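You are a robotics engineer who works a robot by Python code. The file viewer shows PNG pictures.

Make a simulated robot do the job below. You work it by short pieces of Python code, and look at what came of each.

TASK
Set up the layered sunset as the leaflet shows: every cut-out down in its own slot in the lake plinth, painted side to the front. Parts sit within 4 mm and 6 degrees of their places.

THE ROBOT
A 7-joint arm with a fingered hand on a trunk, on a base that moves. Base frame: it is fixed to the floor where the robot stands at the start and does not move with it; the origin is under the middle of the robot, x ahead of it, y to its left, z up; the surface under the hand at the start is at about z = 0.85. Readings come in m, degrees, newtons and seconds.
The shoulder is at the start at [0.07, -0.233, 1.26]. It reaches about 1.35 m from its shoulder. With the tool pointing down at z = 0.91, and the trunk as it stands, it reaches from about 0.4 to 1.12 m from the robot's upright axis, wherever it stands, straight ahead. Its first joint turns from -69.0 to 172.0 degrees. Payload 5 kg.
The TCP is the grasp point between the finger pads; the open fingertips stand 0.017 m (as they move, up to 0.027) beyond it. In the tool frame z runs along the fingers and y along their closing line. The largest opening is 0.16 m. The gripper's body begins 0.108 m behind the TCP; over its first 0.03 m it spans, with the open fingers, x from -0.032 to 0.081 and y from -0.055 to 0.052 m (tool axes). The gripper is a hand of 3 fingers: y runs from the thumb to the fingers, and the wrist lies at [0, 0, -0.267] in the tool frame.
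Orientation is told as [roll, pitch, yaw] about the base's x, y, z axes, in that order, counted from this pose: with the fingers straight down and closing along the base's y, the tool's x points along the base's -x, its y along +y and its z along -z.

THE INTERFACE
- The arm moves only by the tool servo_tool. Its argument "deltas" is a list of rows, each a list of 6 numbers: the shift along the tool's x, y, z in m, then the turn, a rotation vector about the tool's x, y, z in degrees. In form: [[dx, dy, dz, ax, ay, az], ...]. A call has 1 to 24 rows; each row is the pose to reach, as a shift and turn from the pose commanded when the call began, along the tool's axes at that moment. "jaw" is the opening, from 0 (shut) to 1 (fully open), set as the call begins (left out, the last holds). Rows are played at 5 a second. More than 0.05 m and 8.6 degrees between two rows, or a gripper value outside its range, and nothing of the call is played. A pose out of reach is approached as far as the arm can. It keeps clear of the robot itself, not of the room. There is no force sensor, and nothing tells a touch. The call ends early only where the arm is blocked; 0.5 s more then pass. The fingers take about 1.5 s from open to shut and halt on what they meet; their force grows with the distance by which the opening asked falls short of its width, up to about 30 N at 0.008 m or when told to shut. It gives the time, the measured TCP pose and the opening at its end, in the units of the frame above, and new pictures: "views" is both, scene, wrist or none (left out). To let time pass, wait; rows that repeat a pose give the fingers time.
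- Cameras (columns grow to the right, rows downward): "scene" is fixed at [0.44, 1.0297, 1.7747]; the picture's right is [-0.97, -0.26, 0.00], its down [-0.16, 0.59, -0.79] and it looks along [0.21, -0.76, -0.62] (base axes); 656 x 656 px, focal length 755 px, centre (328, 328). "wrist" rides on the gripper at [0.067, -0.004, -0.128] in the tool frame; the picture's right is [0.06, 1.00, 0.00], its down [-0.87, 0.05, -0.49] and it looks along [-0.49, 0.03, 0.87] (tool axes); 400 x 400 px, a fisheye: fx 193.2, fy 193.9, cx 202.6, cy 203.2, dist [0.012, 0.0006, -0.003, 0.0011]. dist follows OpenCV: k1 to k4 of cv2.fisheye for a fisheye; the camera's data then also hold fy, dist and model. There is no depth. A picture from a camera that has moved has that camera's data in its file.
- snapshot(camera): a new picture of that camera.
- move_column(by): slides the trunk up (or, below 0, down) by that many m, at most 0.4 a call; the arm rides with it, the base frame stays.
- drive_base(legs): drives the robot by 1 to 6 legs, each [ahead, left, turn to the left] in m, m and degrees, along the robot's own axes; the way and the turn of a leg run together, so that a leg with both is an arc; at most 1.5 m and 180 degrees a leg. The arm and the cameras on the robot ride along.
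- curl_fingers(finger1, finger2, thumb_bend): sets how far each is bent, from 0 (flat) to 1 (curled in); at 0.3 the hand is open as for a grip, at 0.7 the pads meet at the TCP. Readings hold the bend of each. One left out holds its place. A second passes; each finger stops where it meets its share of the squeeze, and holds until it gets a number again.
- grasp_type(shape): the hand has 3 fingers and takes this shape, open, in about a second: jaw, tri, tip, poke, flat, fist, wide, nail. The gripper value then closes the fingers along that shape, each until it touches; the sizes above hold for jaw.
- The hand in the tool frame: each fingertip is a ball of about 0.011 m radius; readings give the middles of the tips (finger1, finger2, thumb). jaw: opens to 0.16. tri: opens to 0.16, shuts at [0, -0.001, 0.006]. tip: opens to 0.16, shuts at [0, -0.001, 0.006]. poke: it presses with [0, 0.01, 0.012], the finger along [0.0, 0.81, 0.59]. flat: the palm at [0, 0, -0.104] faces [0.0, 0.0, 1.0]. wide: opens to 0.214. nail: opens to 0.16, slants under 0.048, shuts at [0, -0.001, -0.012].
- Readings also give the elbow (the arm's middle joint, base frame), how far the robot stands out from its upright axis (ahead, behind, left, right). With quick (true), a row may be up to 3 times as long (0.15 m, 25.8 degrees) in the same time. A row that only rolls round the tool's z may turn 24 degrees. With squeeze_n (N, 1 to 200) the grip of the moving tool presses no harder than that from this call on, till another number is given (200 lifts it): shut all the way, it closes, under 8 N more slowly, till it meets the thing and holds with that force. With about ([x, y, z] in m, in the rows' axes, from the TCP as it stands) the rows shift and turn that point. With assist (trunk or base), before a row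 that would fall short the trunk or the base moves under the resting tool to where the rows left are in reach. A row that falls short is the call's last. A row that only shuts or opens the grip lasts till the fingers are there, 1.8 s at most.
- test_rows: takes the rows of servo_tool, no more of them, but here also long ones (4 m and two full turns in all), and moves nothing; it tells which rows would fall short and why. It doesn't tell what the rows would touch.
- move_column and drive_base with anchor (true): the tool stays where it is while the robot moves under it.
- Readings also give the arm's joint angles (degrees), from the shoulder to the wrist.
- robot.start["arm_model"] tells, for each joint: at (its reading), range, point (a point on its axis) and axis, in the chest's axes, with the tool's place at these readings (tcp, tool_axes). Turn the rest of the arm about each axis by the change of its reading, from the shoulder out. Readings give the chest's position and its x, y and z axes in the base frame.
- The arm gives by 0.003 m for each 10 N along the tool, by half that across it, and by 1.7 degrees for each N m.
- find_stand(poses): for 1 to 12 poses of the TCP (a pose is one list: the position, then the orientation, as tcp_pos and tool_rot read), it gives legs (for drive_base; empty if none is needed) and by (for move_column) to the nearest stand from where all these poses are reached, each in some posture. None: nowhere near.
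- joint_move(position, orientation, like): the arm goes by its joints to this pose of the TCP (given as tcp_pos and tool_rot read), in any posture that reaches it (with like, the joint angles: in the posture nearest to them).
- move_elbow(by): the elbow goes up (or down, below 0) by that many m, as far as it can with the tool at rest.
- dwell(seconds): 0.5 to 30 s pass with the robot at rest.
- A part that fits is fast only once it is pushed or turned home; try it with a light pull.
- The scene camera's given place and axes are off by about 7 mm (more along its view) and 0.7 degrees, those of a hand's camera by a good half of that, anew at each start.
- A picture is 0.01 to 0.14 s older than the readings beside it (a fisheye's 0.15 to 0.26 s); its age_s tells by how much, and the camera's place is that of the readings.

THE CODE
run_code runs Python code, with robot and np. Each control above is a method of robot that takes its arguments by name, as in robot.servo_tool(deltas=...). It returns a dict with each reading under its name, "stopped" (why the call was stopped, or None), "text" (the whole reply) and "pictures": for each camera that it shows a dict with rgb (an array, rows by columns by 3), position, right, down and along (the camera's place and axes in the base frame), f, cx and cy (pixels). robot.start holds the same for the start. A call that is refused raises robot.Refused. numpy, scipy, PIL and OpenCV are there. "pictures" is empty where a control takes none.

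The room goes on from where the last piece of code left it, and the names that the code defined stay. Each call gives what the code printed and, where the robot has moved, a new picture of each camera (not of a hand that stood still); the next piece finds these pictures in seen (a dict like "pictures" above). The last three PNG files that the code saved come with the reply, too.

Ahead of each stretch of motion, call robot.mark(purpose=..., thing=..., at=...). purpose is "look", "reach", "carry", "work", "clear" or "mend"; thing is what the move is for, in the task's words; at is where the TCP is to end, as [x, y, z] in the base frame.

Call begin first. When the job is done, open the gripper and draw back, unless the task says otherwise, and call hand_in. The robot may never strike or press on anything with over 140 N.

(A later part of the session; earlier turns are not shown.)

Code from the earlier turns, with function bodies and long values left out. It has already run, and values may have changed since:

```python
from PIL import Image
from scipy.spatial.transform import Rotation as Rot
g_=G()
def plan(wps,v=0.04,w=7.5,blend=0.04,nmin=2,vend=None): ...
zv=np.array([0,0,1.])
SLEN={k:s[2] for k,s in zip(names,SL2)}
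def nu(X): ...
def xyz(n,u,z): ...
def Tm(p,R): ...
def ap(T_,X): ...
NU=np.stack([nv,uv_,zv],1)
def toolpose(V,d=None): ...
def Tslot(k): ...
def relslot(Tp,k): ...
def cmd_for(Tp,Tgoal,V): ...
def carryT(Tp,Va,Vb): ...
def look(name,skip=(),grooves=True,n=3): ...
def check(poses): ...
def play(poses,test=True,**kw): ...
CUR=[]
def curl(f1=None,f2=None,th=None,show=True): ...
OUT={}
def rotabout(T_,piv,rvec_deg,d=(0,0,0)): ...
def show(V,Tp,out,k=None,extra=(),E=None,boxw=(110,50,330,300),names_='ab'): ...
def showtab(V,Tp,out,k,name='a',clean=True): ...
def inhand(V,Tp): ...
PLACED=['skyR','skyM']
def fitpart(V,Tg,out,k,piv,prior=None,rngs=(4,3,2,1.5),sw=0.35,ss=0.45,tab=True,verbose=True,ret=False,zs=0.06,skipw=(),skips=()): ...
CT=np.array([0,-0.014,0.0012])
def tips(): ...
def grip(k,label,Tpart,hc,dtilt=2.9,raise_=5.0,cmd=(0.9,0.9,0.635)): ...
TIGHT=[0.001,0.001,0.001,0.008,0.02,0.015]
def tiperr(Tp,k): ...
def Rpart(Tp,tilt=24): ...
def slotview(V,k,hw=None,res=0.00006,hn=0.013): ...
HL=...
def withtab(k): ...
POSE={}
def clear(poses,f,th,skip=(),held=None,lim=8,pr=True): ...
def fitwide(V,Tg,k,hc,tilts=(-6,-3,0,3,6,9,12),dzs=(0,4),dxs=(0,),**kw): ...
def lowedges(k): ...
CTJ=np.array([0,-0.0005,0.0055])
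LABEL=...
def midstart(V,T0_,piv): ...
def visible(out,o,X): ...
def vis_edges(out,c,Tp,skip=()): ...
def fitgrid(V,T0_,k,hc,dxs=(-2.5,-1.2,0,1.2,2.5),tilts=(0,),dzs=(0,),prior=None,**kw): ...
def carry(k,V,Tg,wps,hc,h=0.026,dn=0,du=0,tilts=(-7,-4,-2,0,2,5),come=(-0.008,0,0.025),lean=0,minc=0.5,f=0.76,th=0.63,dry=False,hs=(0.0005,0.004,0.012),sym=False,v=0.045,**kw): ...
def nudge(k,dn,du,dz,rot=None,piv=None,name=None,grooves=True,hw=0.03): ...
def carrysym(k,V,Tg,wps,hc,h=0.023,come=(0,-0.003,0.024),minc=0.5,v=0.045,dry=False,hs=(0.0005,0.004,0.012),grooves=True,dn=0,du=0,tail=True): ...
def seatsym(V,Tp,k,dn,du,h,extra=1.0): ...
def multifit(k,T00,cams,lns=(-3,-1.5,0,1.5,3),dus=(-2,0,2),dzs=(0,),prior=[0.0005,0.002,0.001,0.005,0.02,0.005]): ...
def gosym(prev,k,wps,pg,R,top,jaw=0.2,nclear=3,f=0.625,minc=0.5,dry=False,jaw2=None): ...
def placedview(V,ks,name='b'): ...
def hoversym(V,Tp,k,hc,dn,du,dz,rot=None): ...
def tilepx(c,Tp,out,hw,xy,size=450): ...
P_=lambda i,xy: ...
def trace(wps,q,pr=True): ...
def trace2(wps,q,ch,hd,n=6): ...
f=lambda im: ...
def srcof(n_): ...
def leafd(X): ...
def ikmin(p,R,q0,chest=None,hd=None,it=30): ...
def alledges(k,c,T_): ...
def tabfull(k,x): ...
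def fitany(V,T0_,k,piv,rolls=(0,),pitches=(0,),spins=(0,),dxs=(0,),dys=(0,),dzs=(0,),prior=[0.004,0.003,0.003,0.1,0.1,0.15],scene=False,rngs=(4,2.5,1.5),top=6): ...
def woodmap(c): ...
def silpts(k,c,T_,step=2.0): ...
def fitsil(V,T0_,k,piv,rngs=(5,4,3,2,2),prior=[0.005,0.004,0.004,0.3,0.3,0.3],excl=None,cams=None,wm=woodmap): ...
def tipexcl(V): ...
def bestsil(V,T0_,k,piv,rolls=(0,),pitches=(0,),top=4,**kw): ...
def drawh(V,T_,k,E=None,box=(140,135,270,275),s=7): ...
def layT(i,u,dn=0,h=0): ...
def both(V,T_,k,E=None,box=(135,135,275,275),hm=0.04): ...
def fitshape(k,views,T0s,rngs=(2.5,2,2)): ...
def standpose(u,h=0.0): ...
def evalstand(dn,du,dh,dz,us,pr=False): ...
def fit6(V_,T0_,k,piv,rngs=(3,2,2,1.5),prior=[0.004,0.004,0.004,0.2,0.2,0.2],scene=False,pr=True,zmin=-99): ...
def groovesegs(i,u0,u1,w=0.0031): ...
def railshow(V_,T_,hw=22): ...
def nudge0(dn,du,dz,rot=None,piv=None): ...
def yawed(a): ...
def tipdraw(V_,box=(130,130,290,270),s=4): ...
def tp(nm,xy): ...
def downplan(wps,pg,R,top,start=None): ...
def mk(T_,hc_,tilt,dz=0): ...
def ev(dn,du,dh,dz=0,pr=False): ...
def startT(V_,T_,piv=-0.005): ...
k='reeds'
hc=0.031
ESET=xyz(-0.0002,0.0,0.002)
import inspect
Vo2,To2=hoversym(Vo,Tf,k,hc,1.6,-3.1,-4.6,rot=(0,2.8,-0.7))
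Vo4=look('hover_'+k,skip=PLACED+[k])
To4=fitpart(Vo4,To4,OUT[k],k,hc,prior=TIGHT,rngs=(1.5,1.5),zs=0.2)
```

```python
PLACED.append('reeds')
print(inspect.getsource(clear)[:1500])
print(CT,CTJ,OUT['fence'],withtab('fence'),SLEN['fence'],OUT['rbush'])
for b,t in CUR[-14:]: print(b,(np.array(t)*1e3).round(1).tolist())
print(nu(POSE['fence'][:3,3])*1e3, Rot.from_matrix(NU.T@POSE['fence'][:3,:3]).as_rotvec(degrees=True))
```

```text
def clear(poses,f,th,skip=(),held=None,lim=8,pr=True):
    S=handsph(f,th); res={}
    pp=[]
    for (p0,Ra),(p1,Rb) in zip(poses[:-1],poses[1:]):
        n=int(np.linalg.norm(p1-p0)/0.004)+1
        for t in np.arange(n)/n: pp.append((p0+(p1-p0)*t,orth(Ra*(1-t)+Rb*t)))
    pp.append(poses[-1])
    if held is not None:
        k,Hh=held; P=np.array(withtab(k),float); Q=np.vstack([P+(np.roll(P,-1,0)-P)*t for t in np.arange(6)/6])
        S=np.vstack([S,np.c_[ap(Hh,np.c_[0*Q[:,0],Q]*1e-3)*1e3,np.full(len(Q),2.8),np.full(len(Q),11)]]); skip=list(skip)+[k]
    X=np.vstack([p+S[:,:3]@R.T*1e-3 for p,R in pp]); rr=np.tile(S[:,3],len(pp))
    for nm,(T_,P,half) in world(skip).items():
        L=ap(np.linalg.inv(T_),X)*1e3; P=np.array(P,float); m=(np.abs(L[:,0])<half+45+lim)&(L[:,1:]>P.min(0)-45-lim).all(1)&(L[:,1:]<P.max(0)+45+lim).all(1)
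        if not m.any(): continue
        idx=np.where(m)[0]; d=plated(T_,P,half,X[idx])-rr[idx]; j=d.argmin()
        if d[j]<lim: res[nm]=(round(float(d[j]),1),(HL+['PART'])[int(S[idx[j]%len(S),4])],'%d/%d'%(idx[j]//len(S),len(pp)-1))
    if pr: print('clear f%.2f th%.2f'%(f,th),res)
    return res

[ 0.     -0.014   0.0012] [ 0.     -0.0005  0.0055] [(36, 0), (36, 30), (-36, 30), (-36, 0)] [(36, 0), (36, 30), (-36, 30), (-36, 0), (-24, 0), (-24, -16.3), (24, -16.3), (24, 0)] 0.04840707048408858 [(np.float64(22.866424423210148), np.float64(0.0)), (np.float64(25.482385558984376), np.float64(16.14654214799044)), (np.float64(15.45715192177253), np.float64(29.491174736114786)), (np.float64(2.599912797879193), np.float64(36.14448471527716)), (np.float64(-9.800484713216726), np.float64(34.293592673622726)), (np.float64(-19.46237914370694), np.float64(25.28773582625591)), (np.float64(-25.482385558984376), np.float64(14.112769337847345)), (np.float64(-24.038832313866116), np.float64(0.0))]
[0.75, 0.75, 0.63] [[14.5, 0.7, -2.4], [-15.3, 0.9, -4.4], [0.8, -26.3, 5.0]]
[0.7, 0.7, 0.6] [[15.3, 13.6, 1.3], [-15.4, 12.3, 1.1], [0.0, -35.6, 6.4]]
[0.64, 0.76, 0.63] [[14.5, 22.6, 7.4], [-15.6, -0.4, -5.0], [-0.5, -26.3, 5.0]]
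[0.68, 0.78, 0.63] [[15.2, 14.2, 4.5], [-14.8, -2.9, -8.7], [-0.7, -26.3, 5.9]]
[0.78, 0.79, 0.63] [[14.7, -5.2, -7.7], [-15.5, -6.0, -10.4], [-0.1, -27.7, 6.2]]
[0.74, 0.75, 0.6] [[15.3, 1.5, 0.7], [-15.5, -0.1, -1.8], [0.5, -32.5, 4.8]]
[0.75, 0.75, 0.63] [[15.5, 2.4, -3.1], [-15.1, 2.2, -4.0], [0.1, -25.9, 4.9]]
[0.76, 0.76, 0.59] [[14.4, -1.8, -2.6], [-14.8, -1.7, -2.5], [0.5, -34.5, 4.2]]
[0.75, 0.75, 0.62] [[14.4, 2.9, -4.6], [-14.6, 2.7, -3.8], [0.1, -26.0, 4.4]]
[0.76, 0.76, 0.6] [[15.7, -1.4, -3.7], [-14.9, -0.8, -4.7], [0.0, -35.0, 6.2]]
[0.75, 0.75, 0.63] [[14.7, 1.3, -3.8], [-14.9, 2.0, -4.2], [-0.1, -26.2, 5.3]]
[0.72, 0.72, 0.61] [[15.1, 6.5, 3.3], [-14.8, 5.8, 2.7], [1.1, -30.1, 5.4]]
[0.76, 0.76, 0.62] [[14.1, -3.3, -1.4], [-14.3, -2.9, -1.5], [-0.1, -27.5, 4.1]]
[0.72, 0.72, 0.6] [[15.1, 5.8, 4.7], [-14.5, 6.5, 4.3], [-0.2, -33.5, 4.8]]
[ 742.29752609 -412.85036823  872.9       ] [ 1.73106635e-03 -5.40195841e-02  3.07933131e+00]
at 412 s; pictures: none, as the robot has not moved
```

```python
kf='fence'
for tilt in (18,21,24):
  for hcf in (0.020,0.022,0.024):
    Rk=Rpart(POSE[kf],tilt); pgf=ap(POSE[kf],[0,0,hcf])-Rk@CT
    Rs=Rpart(Tslot(kf),tilt); ps=ap(Tslot(kf),[0,0,hcf])-Rs@CT
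    o=[]
    for f,th in ((0.76,0.63),(0.72,0.60),(0.70,0.59),(0.68,0.58)):
        c=clear([(pgf,Rk)],f,th,lim=12,pr=False); o.append((f,{a:b[:2] for a,b in c.items()}))
    print(tilt,hcf)
    for x in o: print('    pick',x)
    print('    slot',clear([(ps,Rs)],0.76,0.63,skip=[kf],lim=12,pr=False),clear([(ps,Rs)],0.72,0.60,skip=[kf],lim=12,pr=False))
print(HL)
```

```text
18 0.02
    pick (0.76, {'rail1': (6.2, 'f2 distal'), 'rail2': (5.8, 'th distal'), 'fence': (-1.1, 'th distal')})
    pick (0.72, {'rail1': (0.4, 'f2 distal'), 'rail2': (7.0, 'th distal'), 'fence': (5.1, 'th distal')})
    pick (0.7, {'rail1': (-1.6, 'f2 distal'), 'rail2': (7.7, 'th distal'), 'fence': (7.2, 'th distal')})
    pick (0.68, {'rail1': (-4.1, 'f2 distal'), 'rail2': (8.4, 'th distal'), 'fence': (9.2, 'th distal')})
    slot {'plinth': (8.7, 'th distal', '0/0'), 'cabin': (1.8, 'th middle', '0/0')} {'plinth': (2.5, 'f1 distal', '0/0'), 'cabin': (-1.5, 'th middle', '0/0')}
18 0.022
    pick (0.76, {'rail1': (8.2, 'f2 distal'), 'rail2': (7.7, 'th distal'), 'fence': (-1.1, 'th distal')})
    pick (0.72, {'rail1': (2.3, 'f2 distal'), 'rail2': (9.0, 'th distal'), 'fence': (5.1, 'th distal')})
    pick (0.7, {'rail1': (0.3, 'f2 distal'), 'rail2': (9.7, 'th distal'), 'fence': (7.2, 'th distal')})
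    pick (0.68, {'rail1': (-2.1, 'f2 distal'), 'rail2': (10.4, 'th distal'), 'fence': (9.2, 'th distal')})
    slot {'plinth': (10.7, 'th distal', '0/0'), 'cabin': (2.3, 'th middle', '0/0')} {'plinth': (4.5, 'f1 distal', '0/0'), 'cabin': (-1.3, 'th middle', '0/0')}
18 0.024
    pick (0.76, {'rail1': (10.2, 'f2 distal'), 'rail2': (9.6, 'th distal'), 'fence': (-1.1, 'th distal')})
    pick (0.72, {'rail1': (4.3, 'f2 distal'), 'rail2': (11.0, 'th distal'), 'fence': (5.1, 'th distal')})
    pick (0.7, {'rail1': (2.3, 'f2 distal'), 'rail2': (11.7, 'th distal'), 'fence': (7.2, 'th distal')})
    pick (0.68, {'rail1': (-0.1, 'f2 distal'), 'fence': (9.2, 'th distal')})
    slot {'cabin': (2.5, 'th middle', '0/0')} {'plinth': (6.5, 'f1 distal', '0/0'), 'cabin': (-0.9, 'th middle', '0/0')}
21 0.02
    pick (0.76, {'rail1': (4.1, 'f2 distal'), 'rail2': (6.4, 'th distal'), 'fence': (-1.1, 'th distal')})
    pick (0.72, {'rail1': (-1.7, 'f1 distal'), 'rail2': (8.0, 'th distal'), 'fence': (5.0, 'th distal')})
    pick (0.7, {'rail1': (-3.7, 'f2 distal'), 'rail2': (8.8, 'th distal'), 'fence': (7.0, 'th distal')})
    pick (0.68, {'rail1': (-6.1, 'f2 distal'), 'rail2': (9.6, 'th distal'), 'fence': (9.1, 'th distal')})
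    slot {'plinth': (9.1, 'f1 distal', '0/0'), 'cabin': (4.2, 'th middle', '0/0')} {'plinth': (1.3, 'f1 distal', '0/0'), 'cabin': (0.6, 'th middle', '0/0')}
21 0.022
    pick (0.76, {'rail1': (6.1, 'f2 distal'), 'rail2': (8.4, 'th distal'), 'fence': (-1.1, 'th distal')})
    pick (0.72, {'rail1': (0.3, 'f1 distal'), 'rail2': (10.0, 'th distal'), 'fence': (5.0, 'th distal')})
    pick (0.7, {'rail1': (-1.7, 'f2 distal'), 'rail2': (10.8, 'th distal'), 'fence': (7.0, 'th distal')})
    pick (0.68, {'rail1': (-4.1, 'f2 distal'), 'rail2': (11.6, 'th distal'), 'fence': (9.1, 'th distal')})
    slot {'plinth': (11.1, 'f1 distal', '0/0'), 'cabin': (4.4, 'th middle', '0/0')} {'plinth': (3.3, 'f1 distal', '0/0'), 'cabin': (0.9, 'th middle', '0/0')}
21 0.024
    pick (0.76, {'rail1': (8.1, 'f2 distal'), 'rail2': (10.3, 'th distal'), 'fence': (-1.1, 'th distal')})
    pick (0.72, {'rail1': (2.3, 'f2 distal'), 'rail2': (12.0, 'th distal'), 'fence': (5.0, 'th distal')})
    pick (0.7, {'rail1': (0.3, 'f2 distal'), 'fence': (7.0, 'th distal')})
    pick (0.68, {'rail1': (-2.1, 'f2 distal'), 'fence': (9.1, 'th distal')})
    slot {'cabin': (4.7, 'th middle', '0/0')} {'plinth': (5.3, 'f1 distal', '0/0'), 'cabin': (1.0, 'th middle', '0/0')}
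24 0.02
    pick (0.76, {'rail1': (2.0, 'f2 distal'), 'rail2': (7.1, 'th distal'), 'fence': (-1.1, 'th distal')})
    pick (0.72, {'rail1': (-4.0, 'f1 distal'), 'rail2': (9.0, 'th distal'), 'fence': (4.8, 'th distal')})
    pick (0.7, {'rail1': (-5.9, 'f2 distal'), 'rail2': (9.9, 'th distal'), 'fence': (6.8, 'th distal')})
    pick (0.68, {'rail1': (-8.0, 'f1 distal'), 'rail2': (10.7, 'th distal'), 'mat': (11.7, 'f1 distal'), 'fence': (8.8, 'th distal')})
    slot {'plinth': (7.6, 'f1 distal', '0/0'), 'cabin': (6.3, 'th middle', '0/0')} {'plinth': (0.1, 'f1 distal', '0/0'), 'cabin': (2.8, 'th middle', '0/0')}
24 0.022
    pick (0.76, {'rail1': (4.0, 'f2 distal'), 'rail2': (9.0, 'th distal'), 'fence': (-1.1, 'th distal')})
    pick (0.72, {'rail1': (-2.0, 'f1 distal'), 'rail2': (11.0, 'th distal'), 'fence': (4.8, 'th distal')})
    pick (0.7, {'rail1': (-3.9, 'f2 distal'), 'rail2': (11.9, 'th distal'), 'fence': (6.8, 'th distal')})
    pick (0.68, {'rail1': (-6.0, 'f2 distal'), 'fence': (8.8, 'th distal')})
    slot {'plinth': (9.6, 'f1 distal', '0/0'), 'cabin': (6.5, 'th middle', '0/0')} {'plinth': (2.1, 'f1 distal', '0/0'), 'cabin': (2.8, 'th middle', '0/0')}
24 0.024
    pick (0.76, {'rail1': (6.0, 'f2 distal'), 'rail2': (10.9, 'th distal'), 'fence': (-1.1, 'th distal')})
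    pick (0.72, {'rail1': (-0.0, 'f1 distal'), 'fence': (4.8, 'th distal')})
    pick (0.7, {'rail1': (-1.9, 'f2 distal'), 'fence': (6.8, 'th distal')})
    pick (0.68, {'rail1': (-4.1, 'f2 distal'), 'fence': (8.8, 'th distal')})
    slot {'plinth': (11.6, 'f1 distal', '0/0'), 'cabin': (6.7, 'th middle', '0/0')} {'plinth': (4.1, 'f1 distal', '0/0'), 'cabin': (2.9, 'th middle', '0/0')}
['f1 distal', 'f1 middle', 'f1 prox', 'f2 distal', 'f2 middle', 'f2 prox', 'th distal', 'th middle', 'th prox', 'palm', 'camera']
at 412 s; pictures: none, as the robot has not moved
```

```python
k='fence'; hc=0.024; tiltF=19.5
Rk=Rpart(POSE[k],tiltF); pg=ap(POSE[k],[0,0,hc])-Rk@CT-ESET
p0,R0c=g_.p.copy(),g_.R
rel=[(p0,R0c),(p0+0.004*zv,R0c),(p0+0.016*zv,R0c)]
ph=pg+0.030*zv
g_.p=p0+0.016*zv
try:
    pl=plan([(p0+xyz(-0.004,0,0.05),R0c),(xyz(0.585,0.27,0.985),R0c),(xyz(0.585,0.08,0.985),Rpart(POSE[k],8)),(xyz(0.72,-0.33,0.975),Rk),(ph+0.02*zv,Rk),(ph,Rk)],v=0.046,blend=0.03)
finally: g_.p=p0
c=clear(rel[1:]+pl,0.66,0.66,lim=14); print(len(pl),check(pl[1::2]+pl[-1:]))
clear([(ph+ESET,Rk),(pg+ESET,Rk)],0.72,0.60,lim=12)
```

```text
clear f0.66 th0.66 {'reeds': (3.3, 'f2 distal', '0/224'), 'fence': (9.2, 'th distal', '224/224')}
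20 (True, 'every row is in reach')
clear f0.72 th0.60 {'rail1': (3.3, 'f2 distal', '8/8'), 'rail2': (11.5, 'th distal', '8/8'), 'fence': (5.1, 'th distal', '8/8')}
at 412 s; pictures: scene, wrist
```

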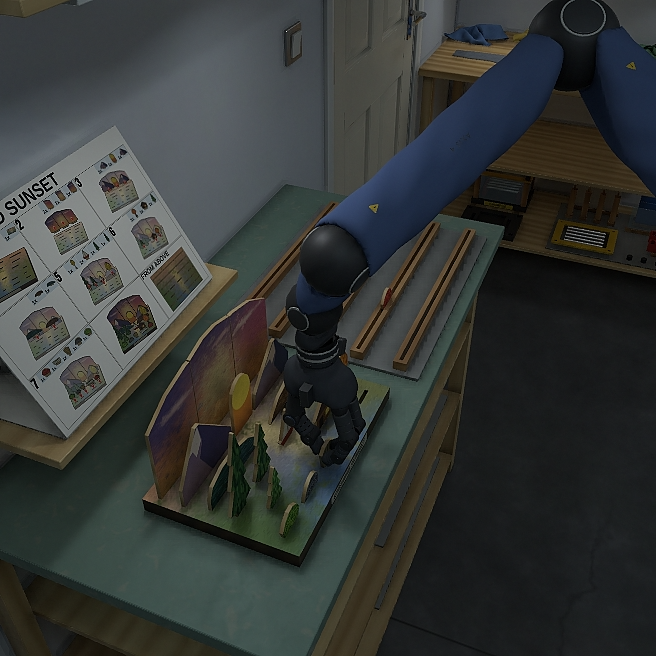

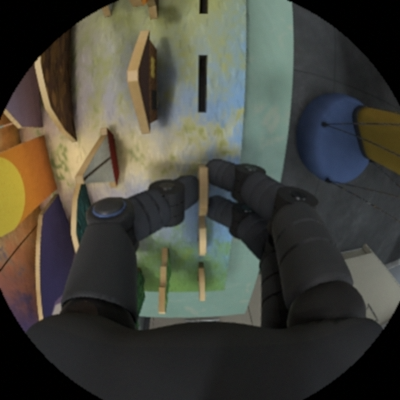

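```python
robot.mark(purpose='clear',thing=LABEL['reeds'],at=(p0+0.05*zv).tolist())
play(rel+pl[:2],jaw=0.11,quiet=True)
robot.mark(purpose='reach',thing=LABEL[k],at=pg.tolist())
play(pl[2:]); tips()
V=look('above_'+k,skip=PLACED)
show(V,POSE[k],OUT[k],k,names_='a'); placedview(V,['reeds','rock','cabin'])
```

```text
t 419.6 tcp [0.6627, -0.5093, 0.9227] [-19.4, -0.1, 85.2] err mm [-1.5  1.7  1.4] [0.11 0.15 0.12] w 0.0169 q [22.9, 116.5, -70.2, 65.1, -32.6, 36.7, -73.1]
bend [0.66, 0.66, 0.66] tips [[15.6, 19.1, 6.0], [-14.8, 19.1, 5.9], [0.2, -21.1, 4.8]]
  (frames: 12)
above_fence feat 89 slots 0 rms 0.57 | vs cmd: vis [-2.  -0.7  2.7] [-0.11 -0.09  0.06] read [-1.8  1.5  1.4] sd [0.26 0.14 0.3 ]
at 420 s; pictures: scene, wrist, a.png, b.png
```

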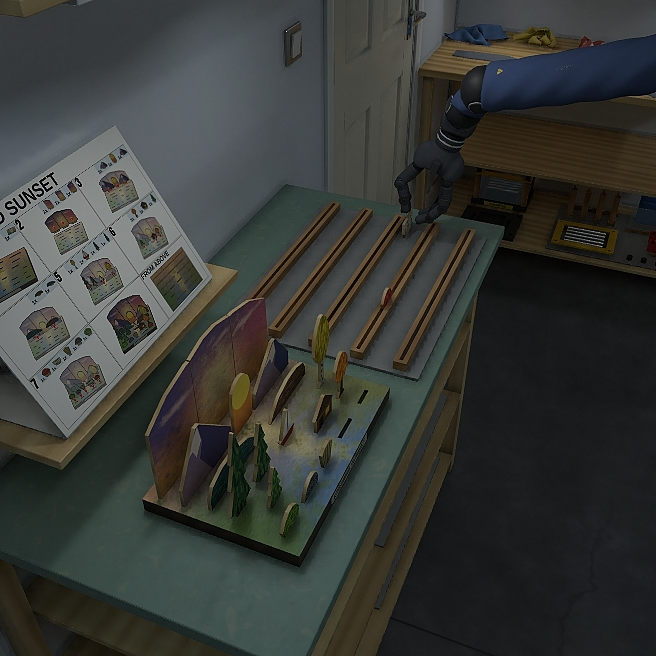

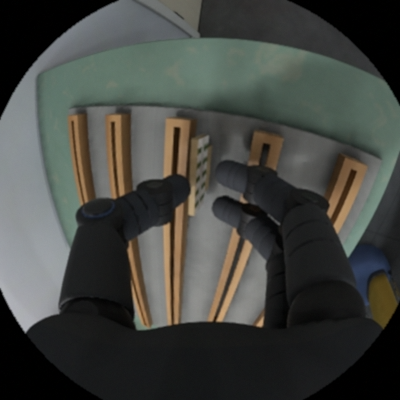

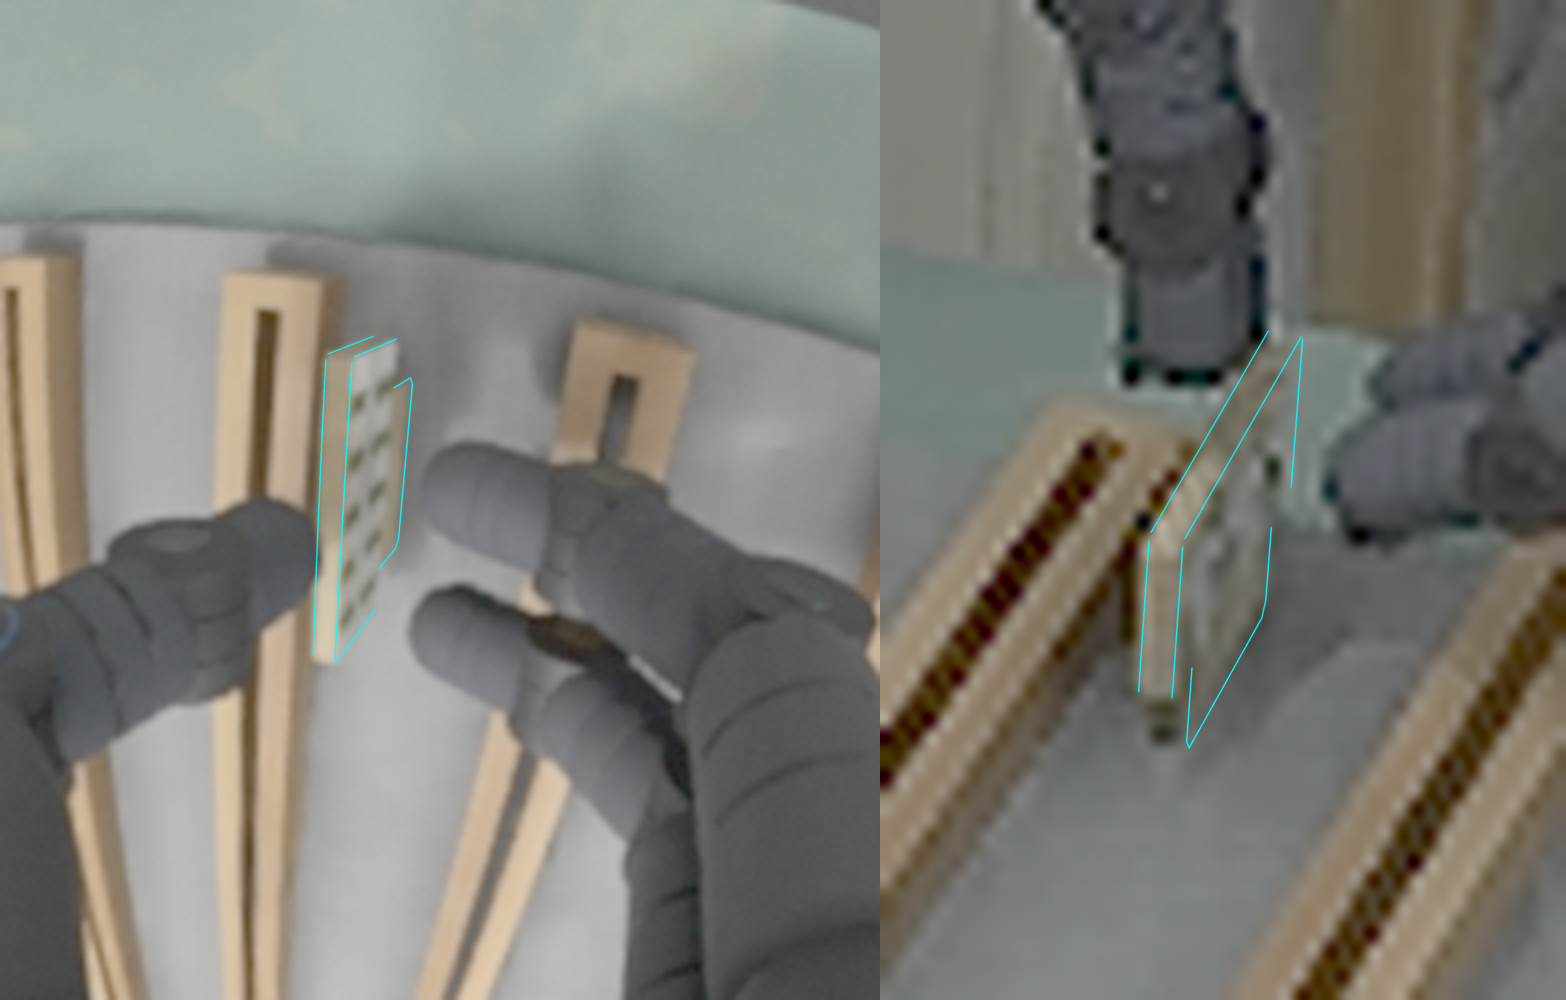

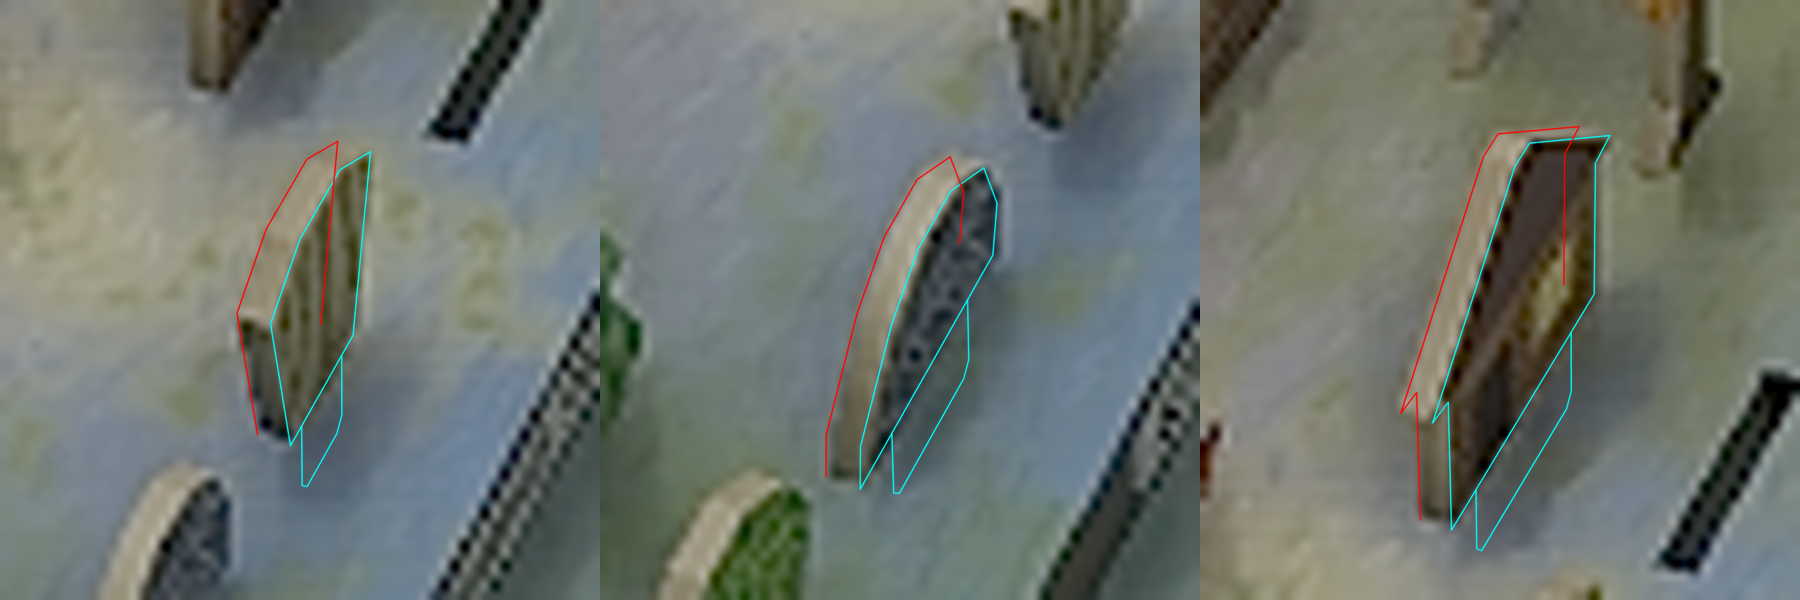

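```python
Tp=fitpart(V,POSE[k],OUT[k],k,hc,prior=[0.001,0.001,0.0003,0.002,0.002,0.03],rngs=(2,1.5,1.5))
D=np.linalg.inv(POSE[k])@Tp; print((D[:3,3]*1e3).round(2),Rot.from_matrix(D[:3,:3]).as_rotvec(degrees=True).round(2))
curl(0.72,0.72,0.60)
Th=Tm(*toolpose(V)); print('tips in part',(ap(np.linalg.inv(Tp)@Th,np.array(g_.last['fingertips']))*1e3).round(1))
```

```text
fit n [53, 61] med 0.53 shift [ 0.   0.5 -0.1] [ 0.02 -0.06  0.1 ]
[ 0.07  0.48 -0.14] [ 0.02 -0.06  0.1 ]
bend [0.72, 0.72, 0.6] tips [[15.1, 7.3, 2.8], [-15.5, 6.1, 4.4], [0.2, -31.9, 4.6]] w 0.0263 None
tips in part [[-21.4 -16.2  46.3]
 [-19.7  14.4  45.1]
 [ 16.2  -1.3  57.6]]
at 420 s; pictures: scene, wrist
```

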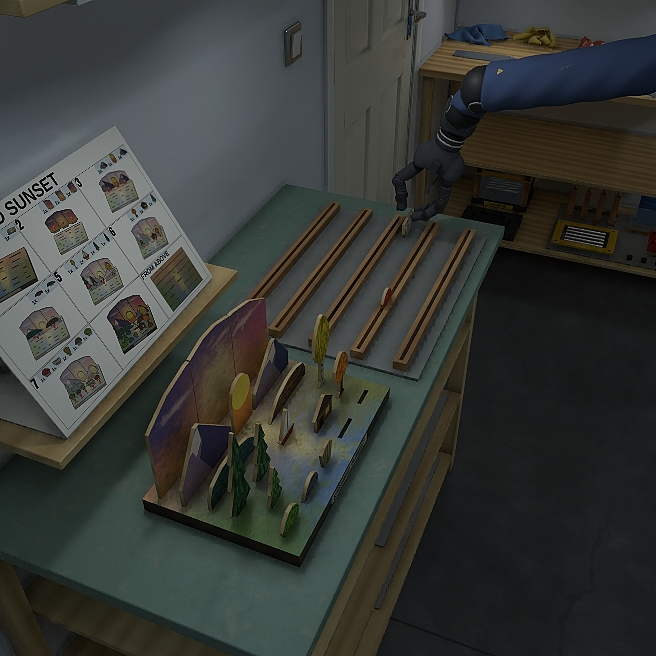

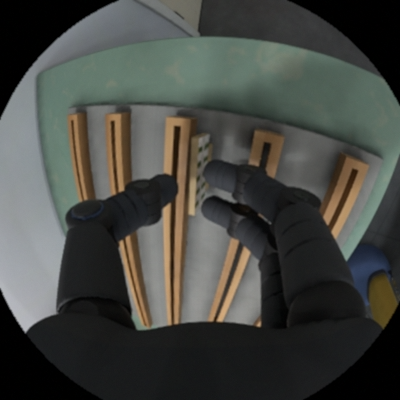

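```python
POSE[k]=Tp
pg=ap(POSE[k],[0,0,0.0232])-Rk@CT-ESET+xyz(0.0009,0.0005,0)
play([(pg+h*zv,Rk) for h in (0.025,0.015,0.006,0.0015,0)])
V=look('at_'+k,skip=PLACED); Th=Tm(*toolpose(V))
Tp=fitpart(V,POSE[k],OUT[k],k,hc,prior=[0.001,0.001,0.0003,0.002,0.002,0.03],rngs=(1.5,1.5))
print('tips in part',(ap(np.linalg.inv(Tp)@Th,V['tips'])*1e3).round(1).tolist()); inhand(V,Tp)
show(V,Tp,OUT[k],k,names_='a')
```

```text
t 421.9 tcp [0.667, -0.5085, 0.8926] [-19.4, -0.1, 85.2] err mm [1.7 1.7 2.2] [0.11 0.15 0.12] w 0.026 q [23.7, 114.7, -71.8, 64.9, -31.2, 35.2, -72.7]
  (frames: 12)
at_fence feat 70 slots 0 rms 0.51 | vs cmd: vis [0.5 0.3 1.6] [-0.12 -0.13  0.05] read [1.5 1.9 2.2] sd [0.19 0.12 0.22]
fit n [61, 59] med 0.39 shift [-0.1 -0.2 -0.1] [ 0.02 -0.03 -0.07]
tips in part [[-15.4, -14.0, 13.7], [-16.6, 15.2, 13.8], [19.7, 0.7, 25.7]]
in hand: tilt 19.5 yaw 0.0 C [  0.9 -12.2   1.2] h 22.3
at 422 s; pictures: scene, wrist, a.png
```

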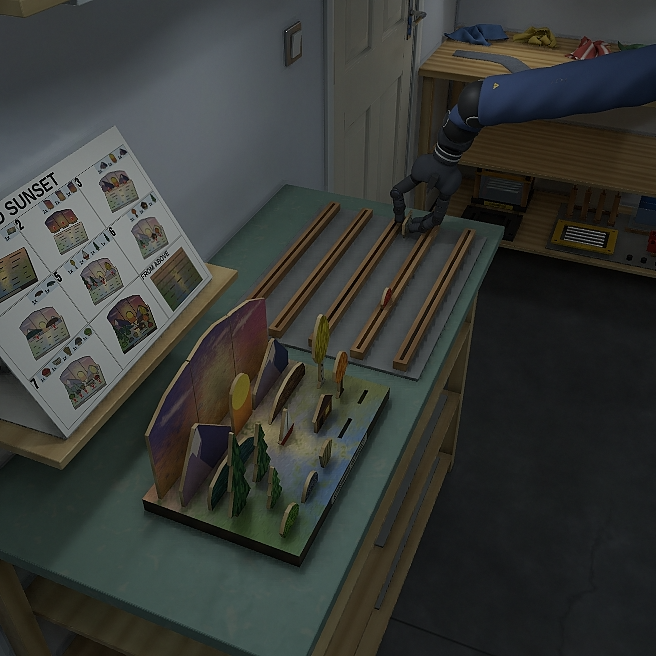

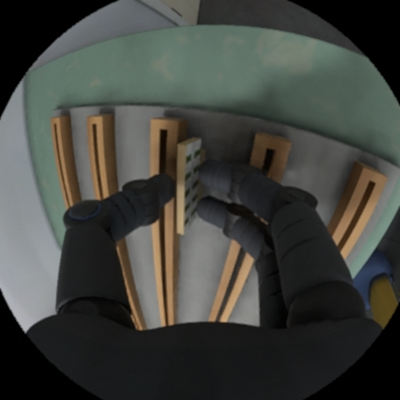

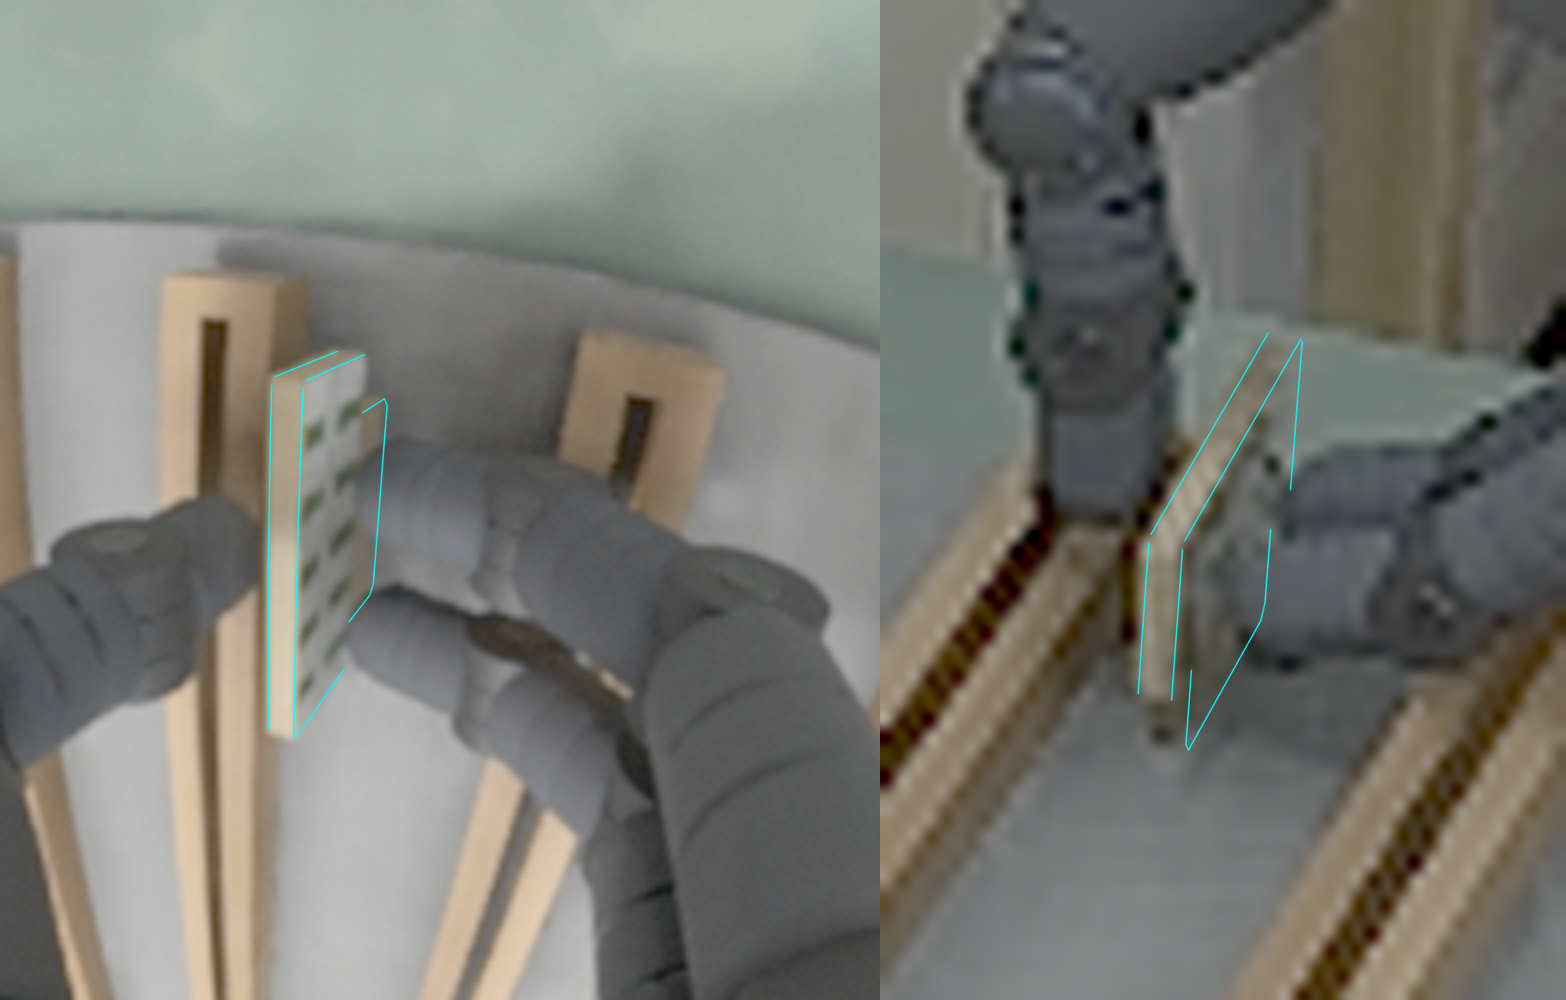

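```python
Vh,Tg=grip(k,LABEL[k],Tp,hc,dtilt=0,raise_=3.0)
Tg2=fitwide(Vh,Tg,k,hc,tilts=(-9,-6,-3,0,3,6,9),dzs=(-3,0,3))
D=np.linalg.inv(Tp)@Tg2; print((D[:3,3]*1e3).round(2),Rot.from_matrix(D[:3,:3]).as_rotvec(degrees=True).round(2)); inhand(Vh,Tg2)
show(Vh,Tg2,OUT[k],k,names_='a')
```

```text
bend [0.77, 0.77, 0.62] tips [[14.9, -6.9, -4.0], [-15.4, -7.2, -2.7], [0.5, -29.3, 5.1]] w 0.0131 None
  (frames: 12)
held_fence feat 73 slots 0 rms 0.82 | vs cmd: vis [0.3 0.6 1.4] [-0.13 -0.18  0.04] read [1.7 1.6 2. ] sd [0.19 0.11 0.21]
[(1.1, -9, 0), (1.1, -6, -3), (1.15, 0, -3), (1.15, -3, -3), (1.18, 6, -3), (1.18, 3, -3), (1.22, 9, -3), (1.36, 9, 0)]
fit n [54, 40] med 0.76 shift [-0.3 -0.1  0.8] [1.04 0.03 0.48]
tips in part [[-11.4, -14.0, 25.8], [-10.2, 16.2, 23.3], [12.7, -0.3, 21.1]]
[7.25 1.53 1.67] [ 2.09 -7.18  1.44]
in hand: tilt 12.4 yaw -1.3 C [  0.5 -17.1   1.2] h 22.3
at 423 s; pictures: scene, wrist, a.png
```

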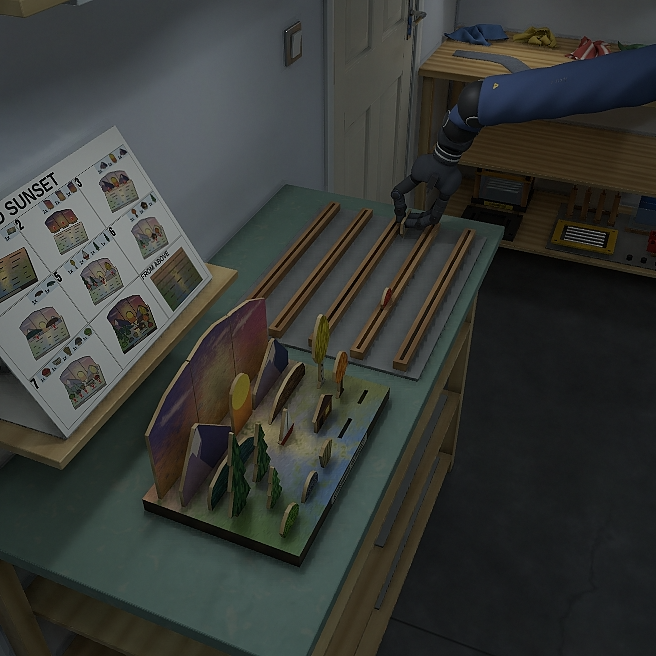

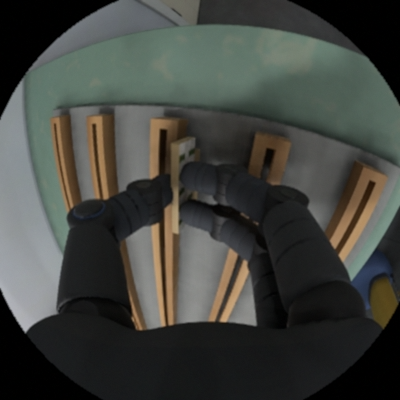

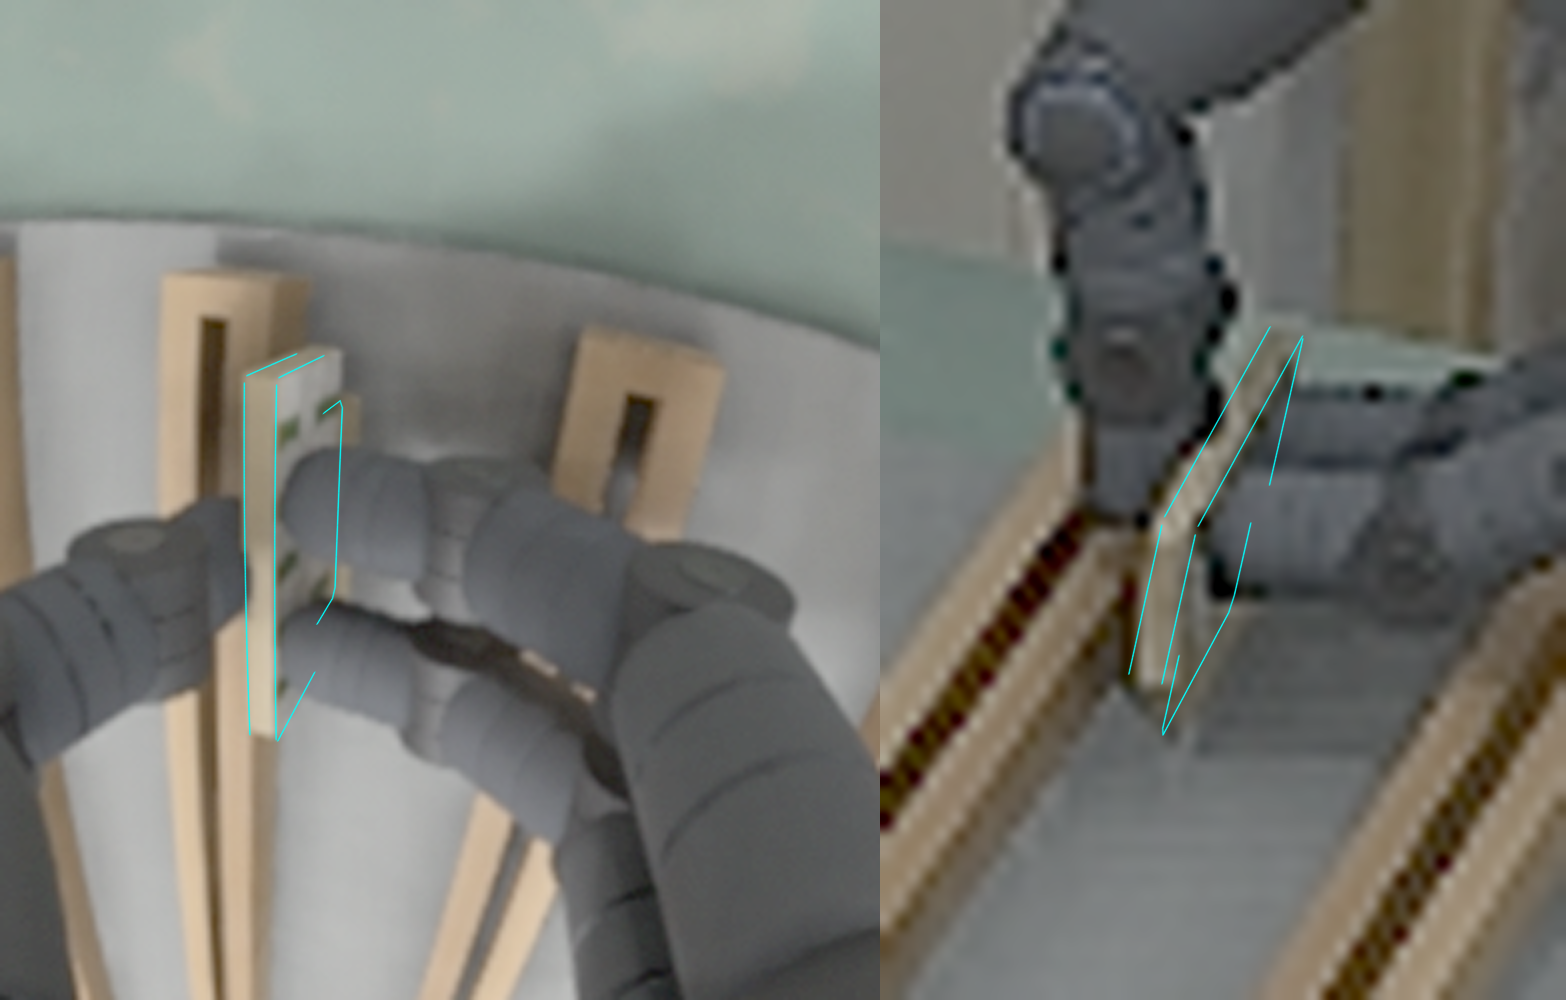

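```python
Vh=look('held_'+k,skip=PLACED)
T1=rotabout(Tg2,0.03,[0,7,0])
Tg3=fitgrid(Vh,T1,k,hc,dxs=(-1,0,1),tilts=(-2,0,2,4),dzs=(-1,1))
D=np.linalg.inv(Tp)@Tg3; print((D[:3,3]*1e3).round(2),Rot.from_matrix(D[:3,:3]).as_rotvec(degrees=True).round(2)); inhand(Vh,Tg3)
print('tips in part',(ap(np.linalg.inv(Tg3)@Tm(*toolpose(Vh)),Vh['tips'])*1e3).round(1).tolist())
show(Vh,Tg3,OUT[k],k,names_='a')
```

```text
held_fence feat 73 slots 0 rms 0.83 | vs cmd: vis [0.3 0.6 1.4] [-0.12 -0.17  0.03] read [1.7 1.6 2. ] sd [0.19 0.1  0.21]
[(0.98, -1, 0, -1), (0.98, 1, -2, -1), (0.99, 0, -2, -1), (0.99, -1, 4, -1), (1.0, 1, 0, 1), (1.0, -1, -2, -1), (1.0, 0, 0, 1)]
fit n [46, 36] med 0.69 shift [-0.1 -0.   0.3] [-0.02 -0.83  0.06]
[6.54 1.45 0.82] [ 2.08 -4.99  1.27]
in hand: tilt 14.6 yaw -1.2 C [  0.6 -17.2   1.2] h 23.1
tips in part [[-11.6, -13.9, 26.1], [-10.3, 16.3, 23.7], [12.7, -0.2, 22.4]]
at 423 s; pictures: a.png
```

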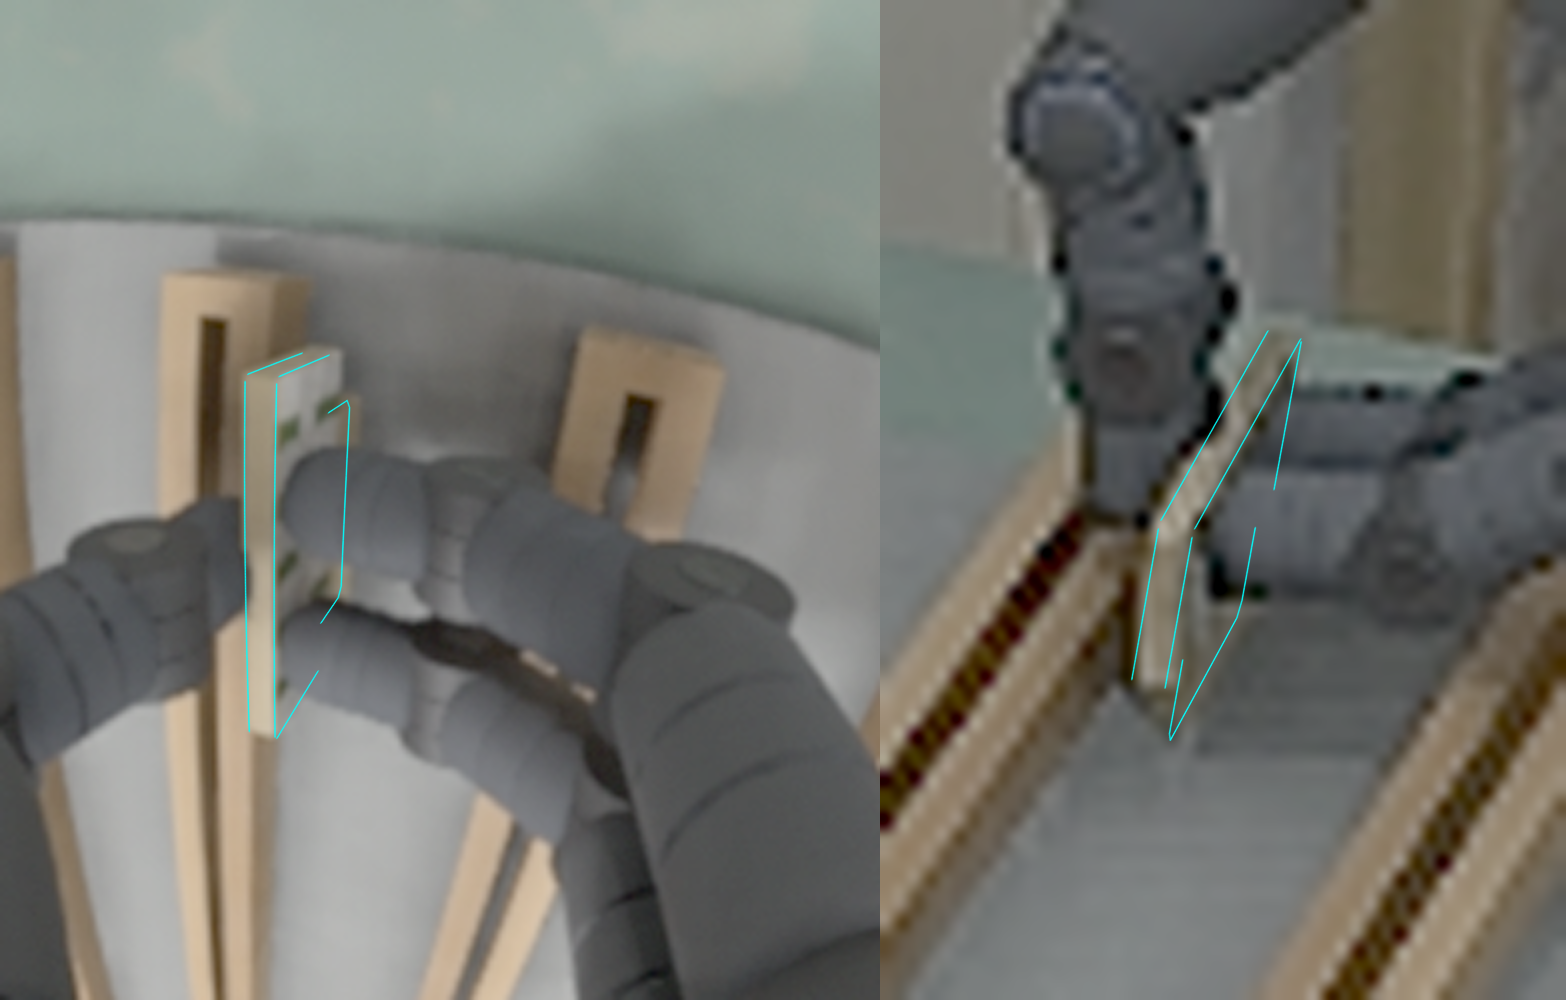

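```python
Tg4=rotabout(rotabout(Tg3,0.03,[0,4.2,0]),0.015,[-0.8,0,0],(0,0,0.8)); inhand(Vh,Tg4)
show(Vh,Tg4,OUT[k],k,names_='a')
p0=g_.p.copy()
wps=[(p0+xyz(-0.002,0,0.055),g_.R),(xyz(0.70,-0.3,0.985),None),(xyz(0.58,0.08,0.99),None),(xyz(0.588,0.245,0.98),None)]
for ln in (0,-3): carry(k,Vh,Tg4,wps,hc,h=0.027,dn=-0.001,lean=ln,f=0.77,th=0.62,dry=True,come=(-0.01,0,0.022))
pe,Re=cmd_for(Tg4,Tslot(k),Vh); clear([(pe+ESET,Re)],0.77,0.62,skip=[k],lim=14)
```

```text
in hand: tilt 18.8 yaw -1.3 C [  0.5 -16.7   1.2] h 22.1
clear f0.77 th0.62 {'plinth': (6.4, 'PART', '207/207')}
NOT MOVED {} 22 (True, 'every row is in reach')
clear f0.77 th0.62 {'plinth': (6.4, 'PART', '207/207')}
NOT MOVED {} 22 (True, 'every row is in reach')
clear f0.77 th0.62 {'plinth': (11.3, 'th distal', '0/0'), 'cabin': (4.5, 'th middle', '0/0')}
at 423 s; pictures: scene, wrist, a.png
```

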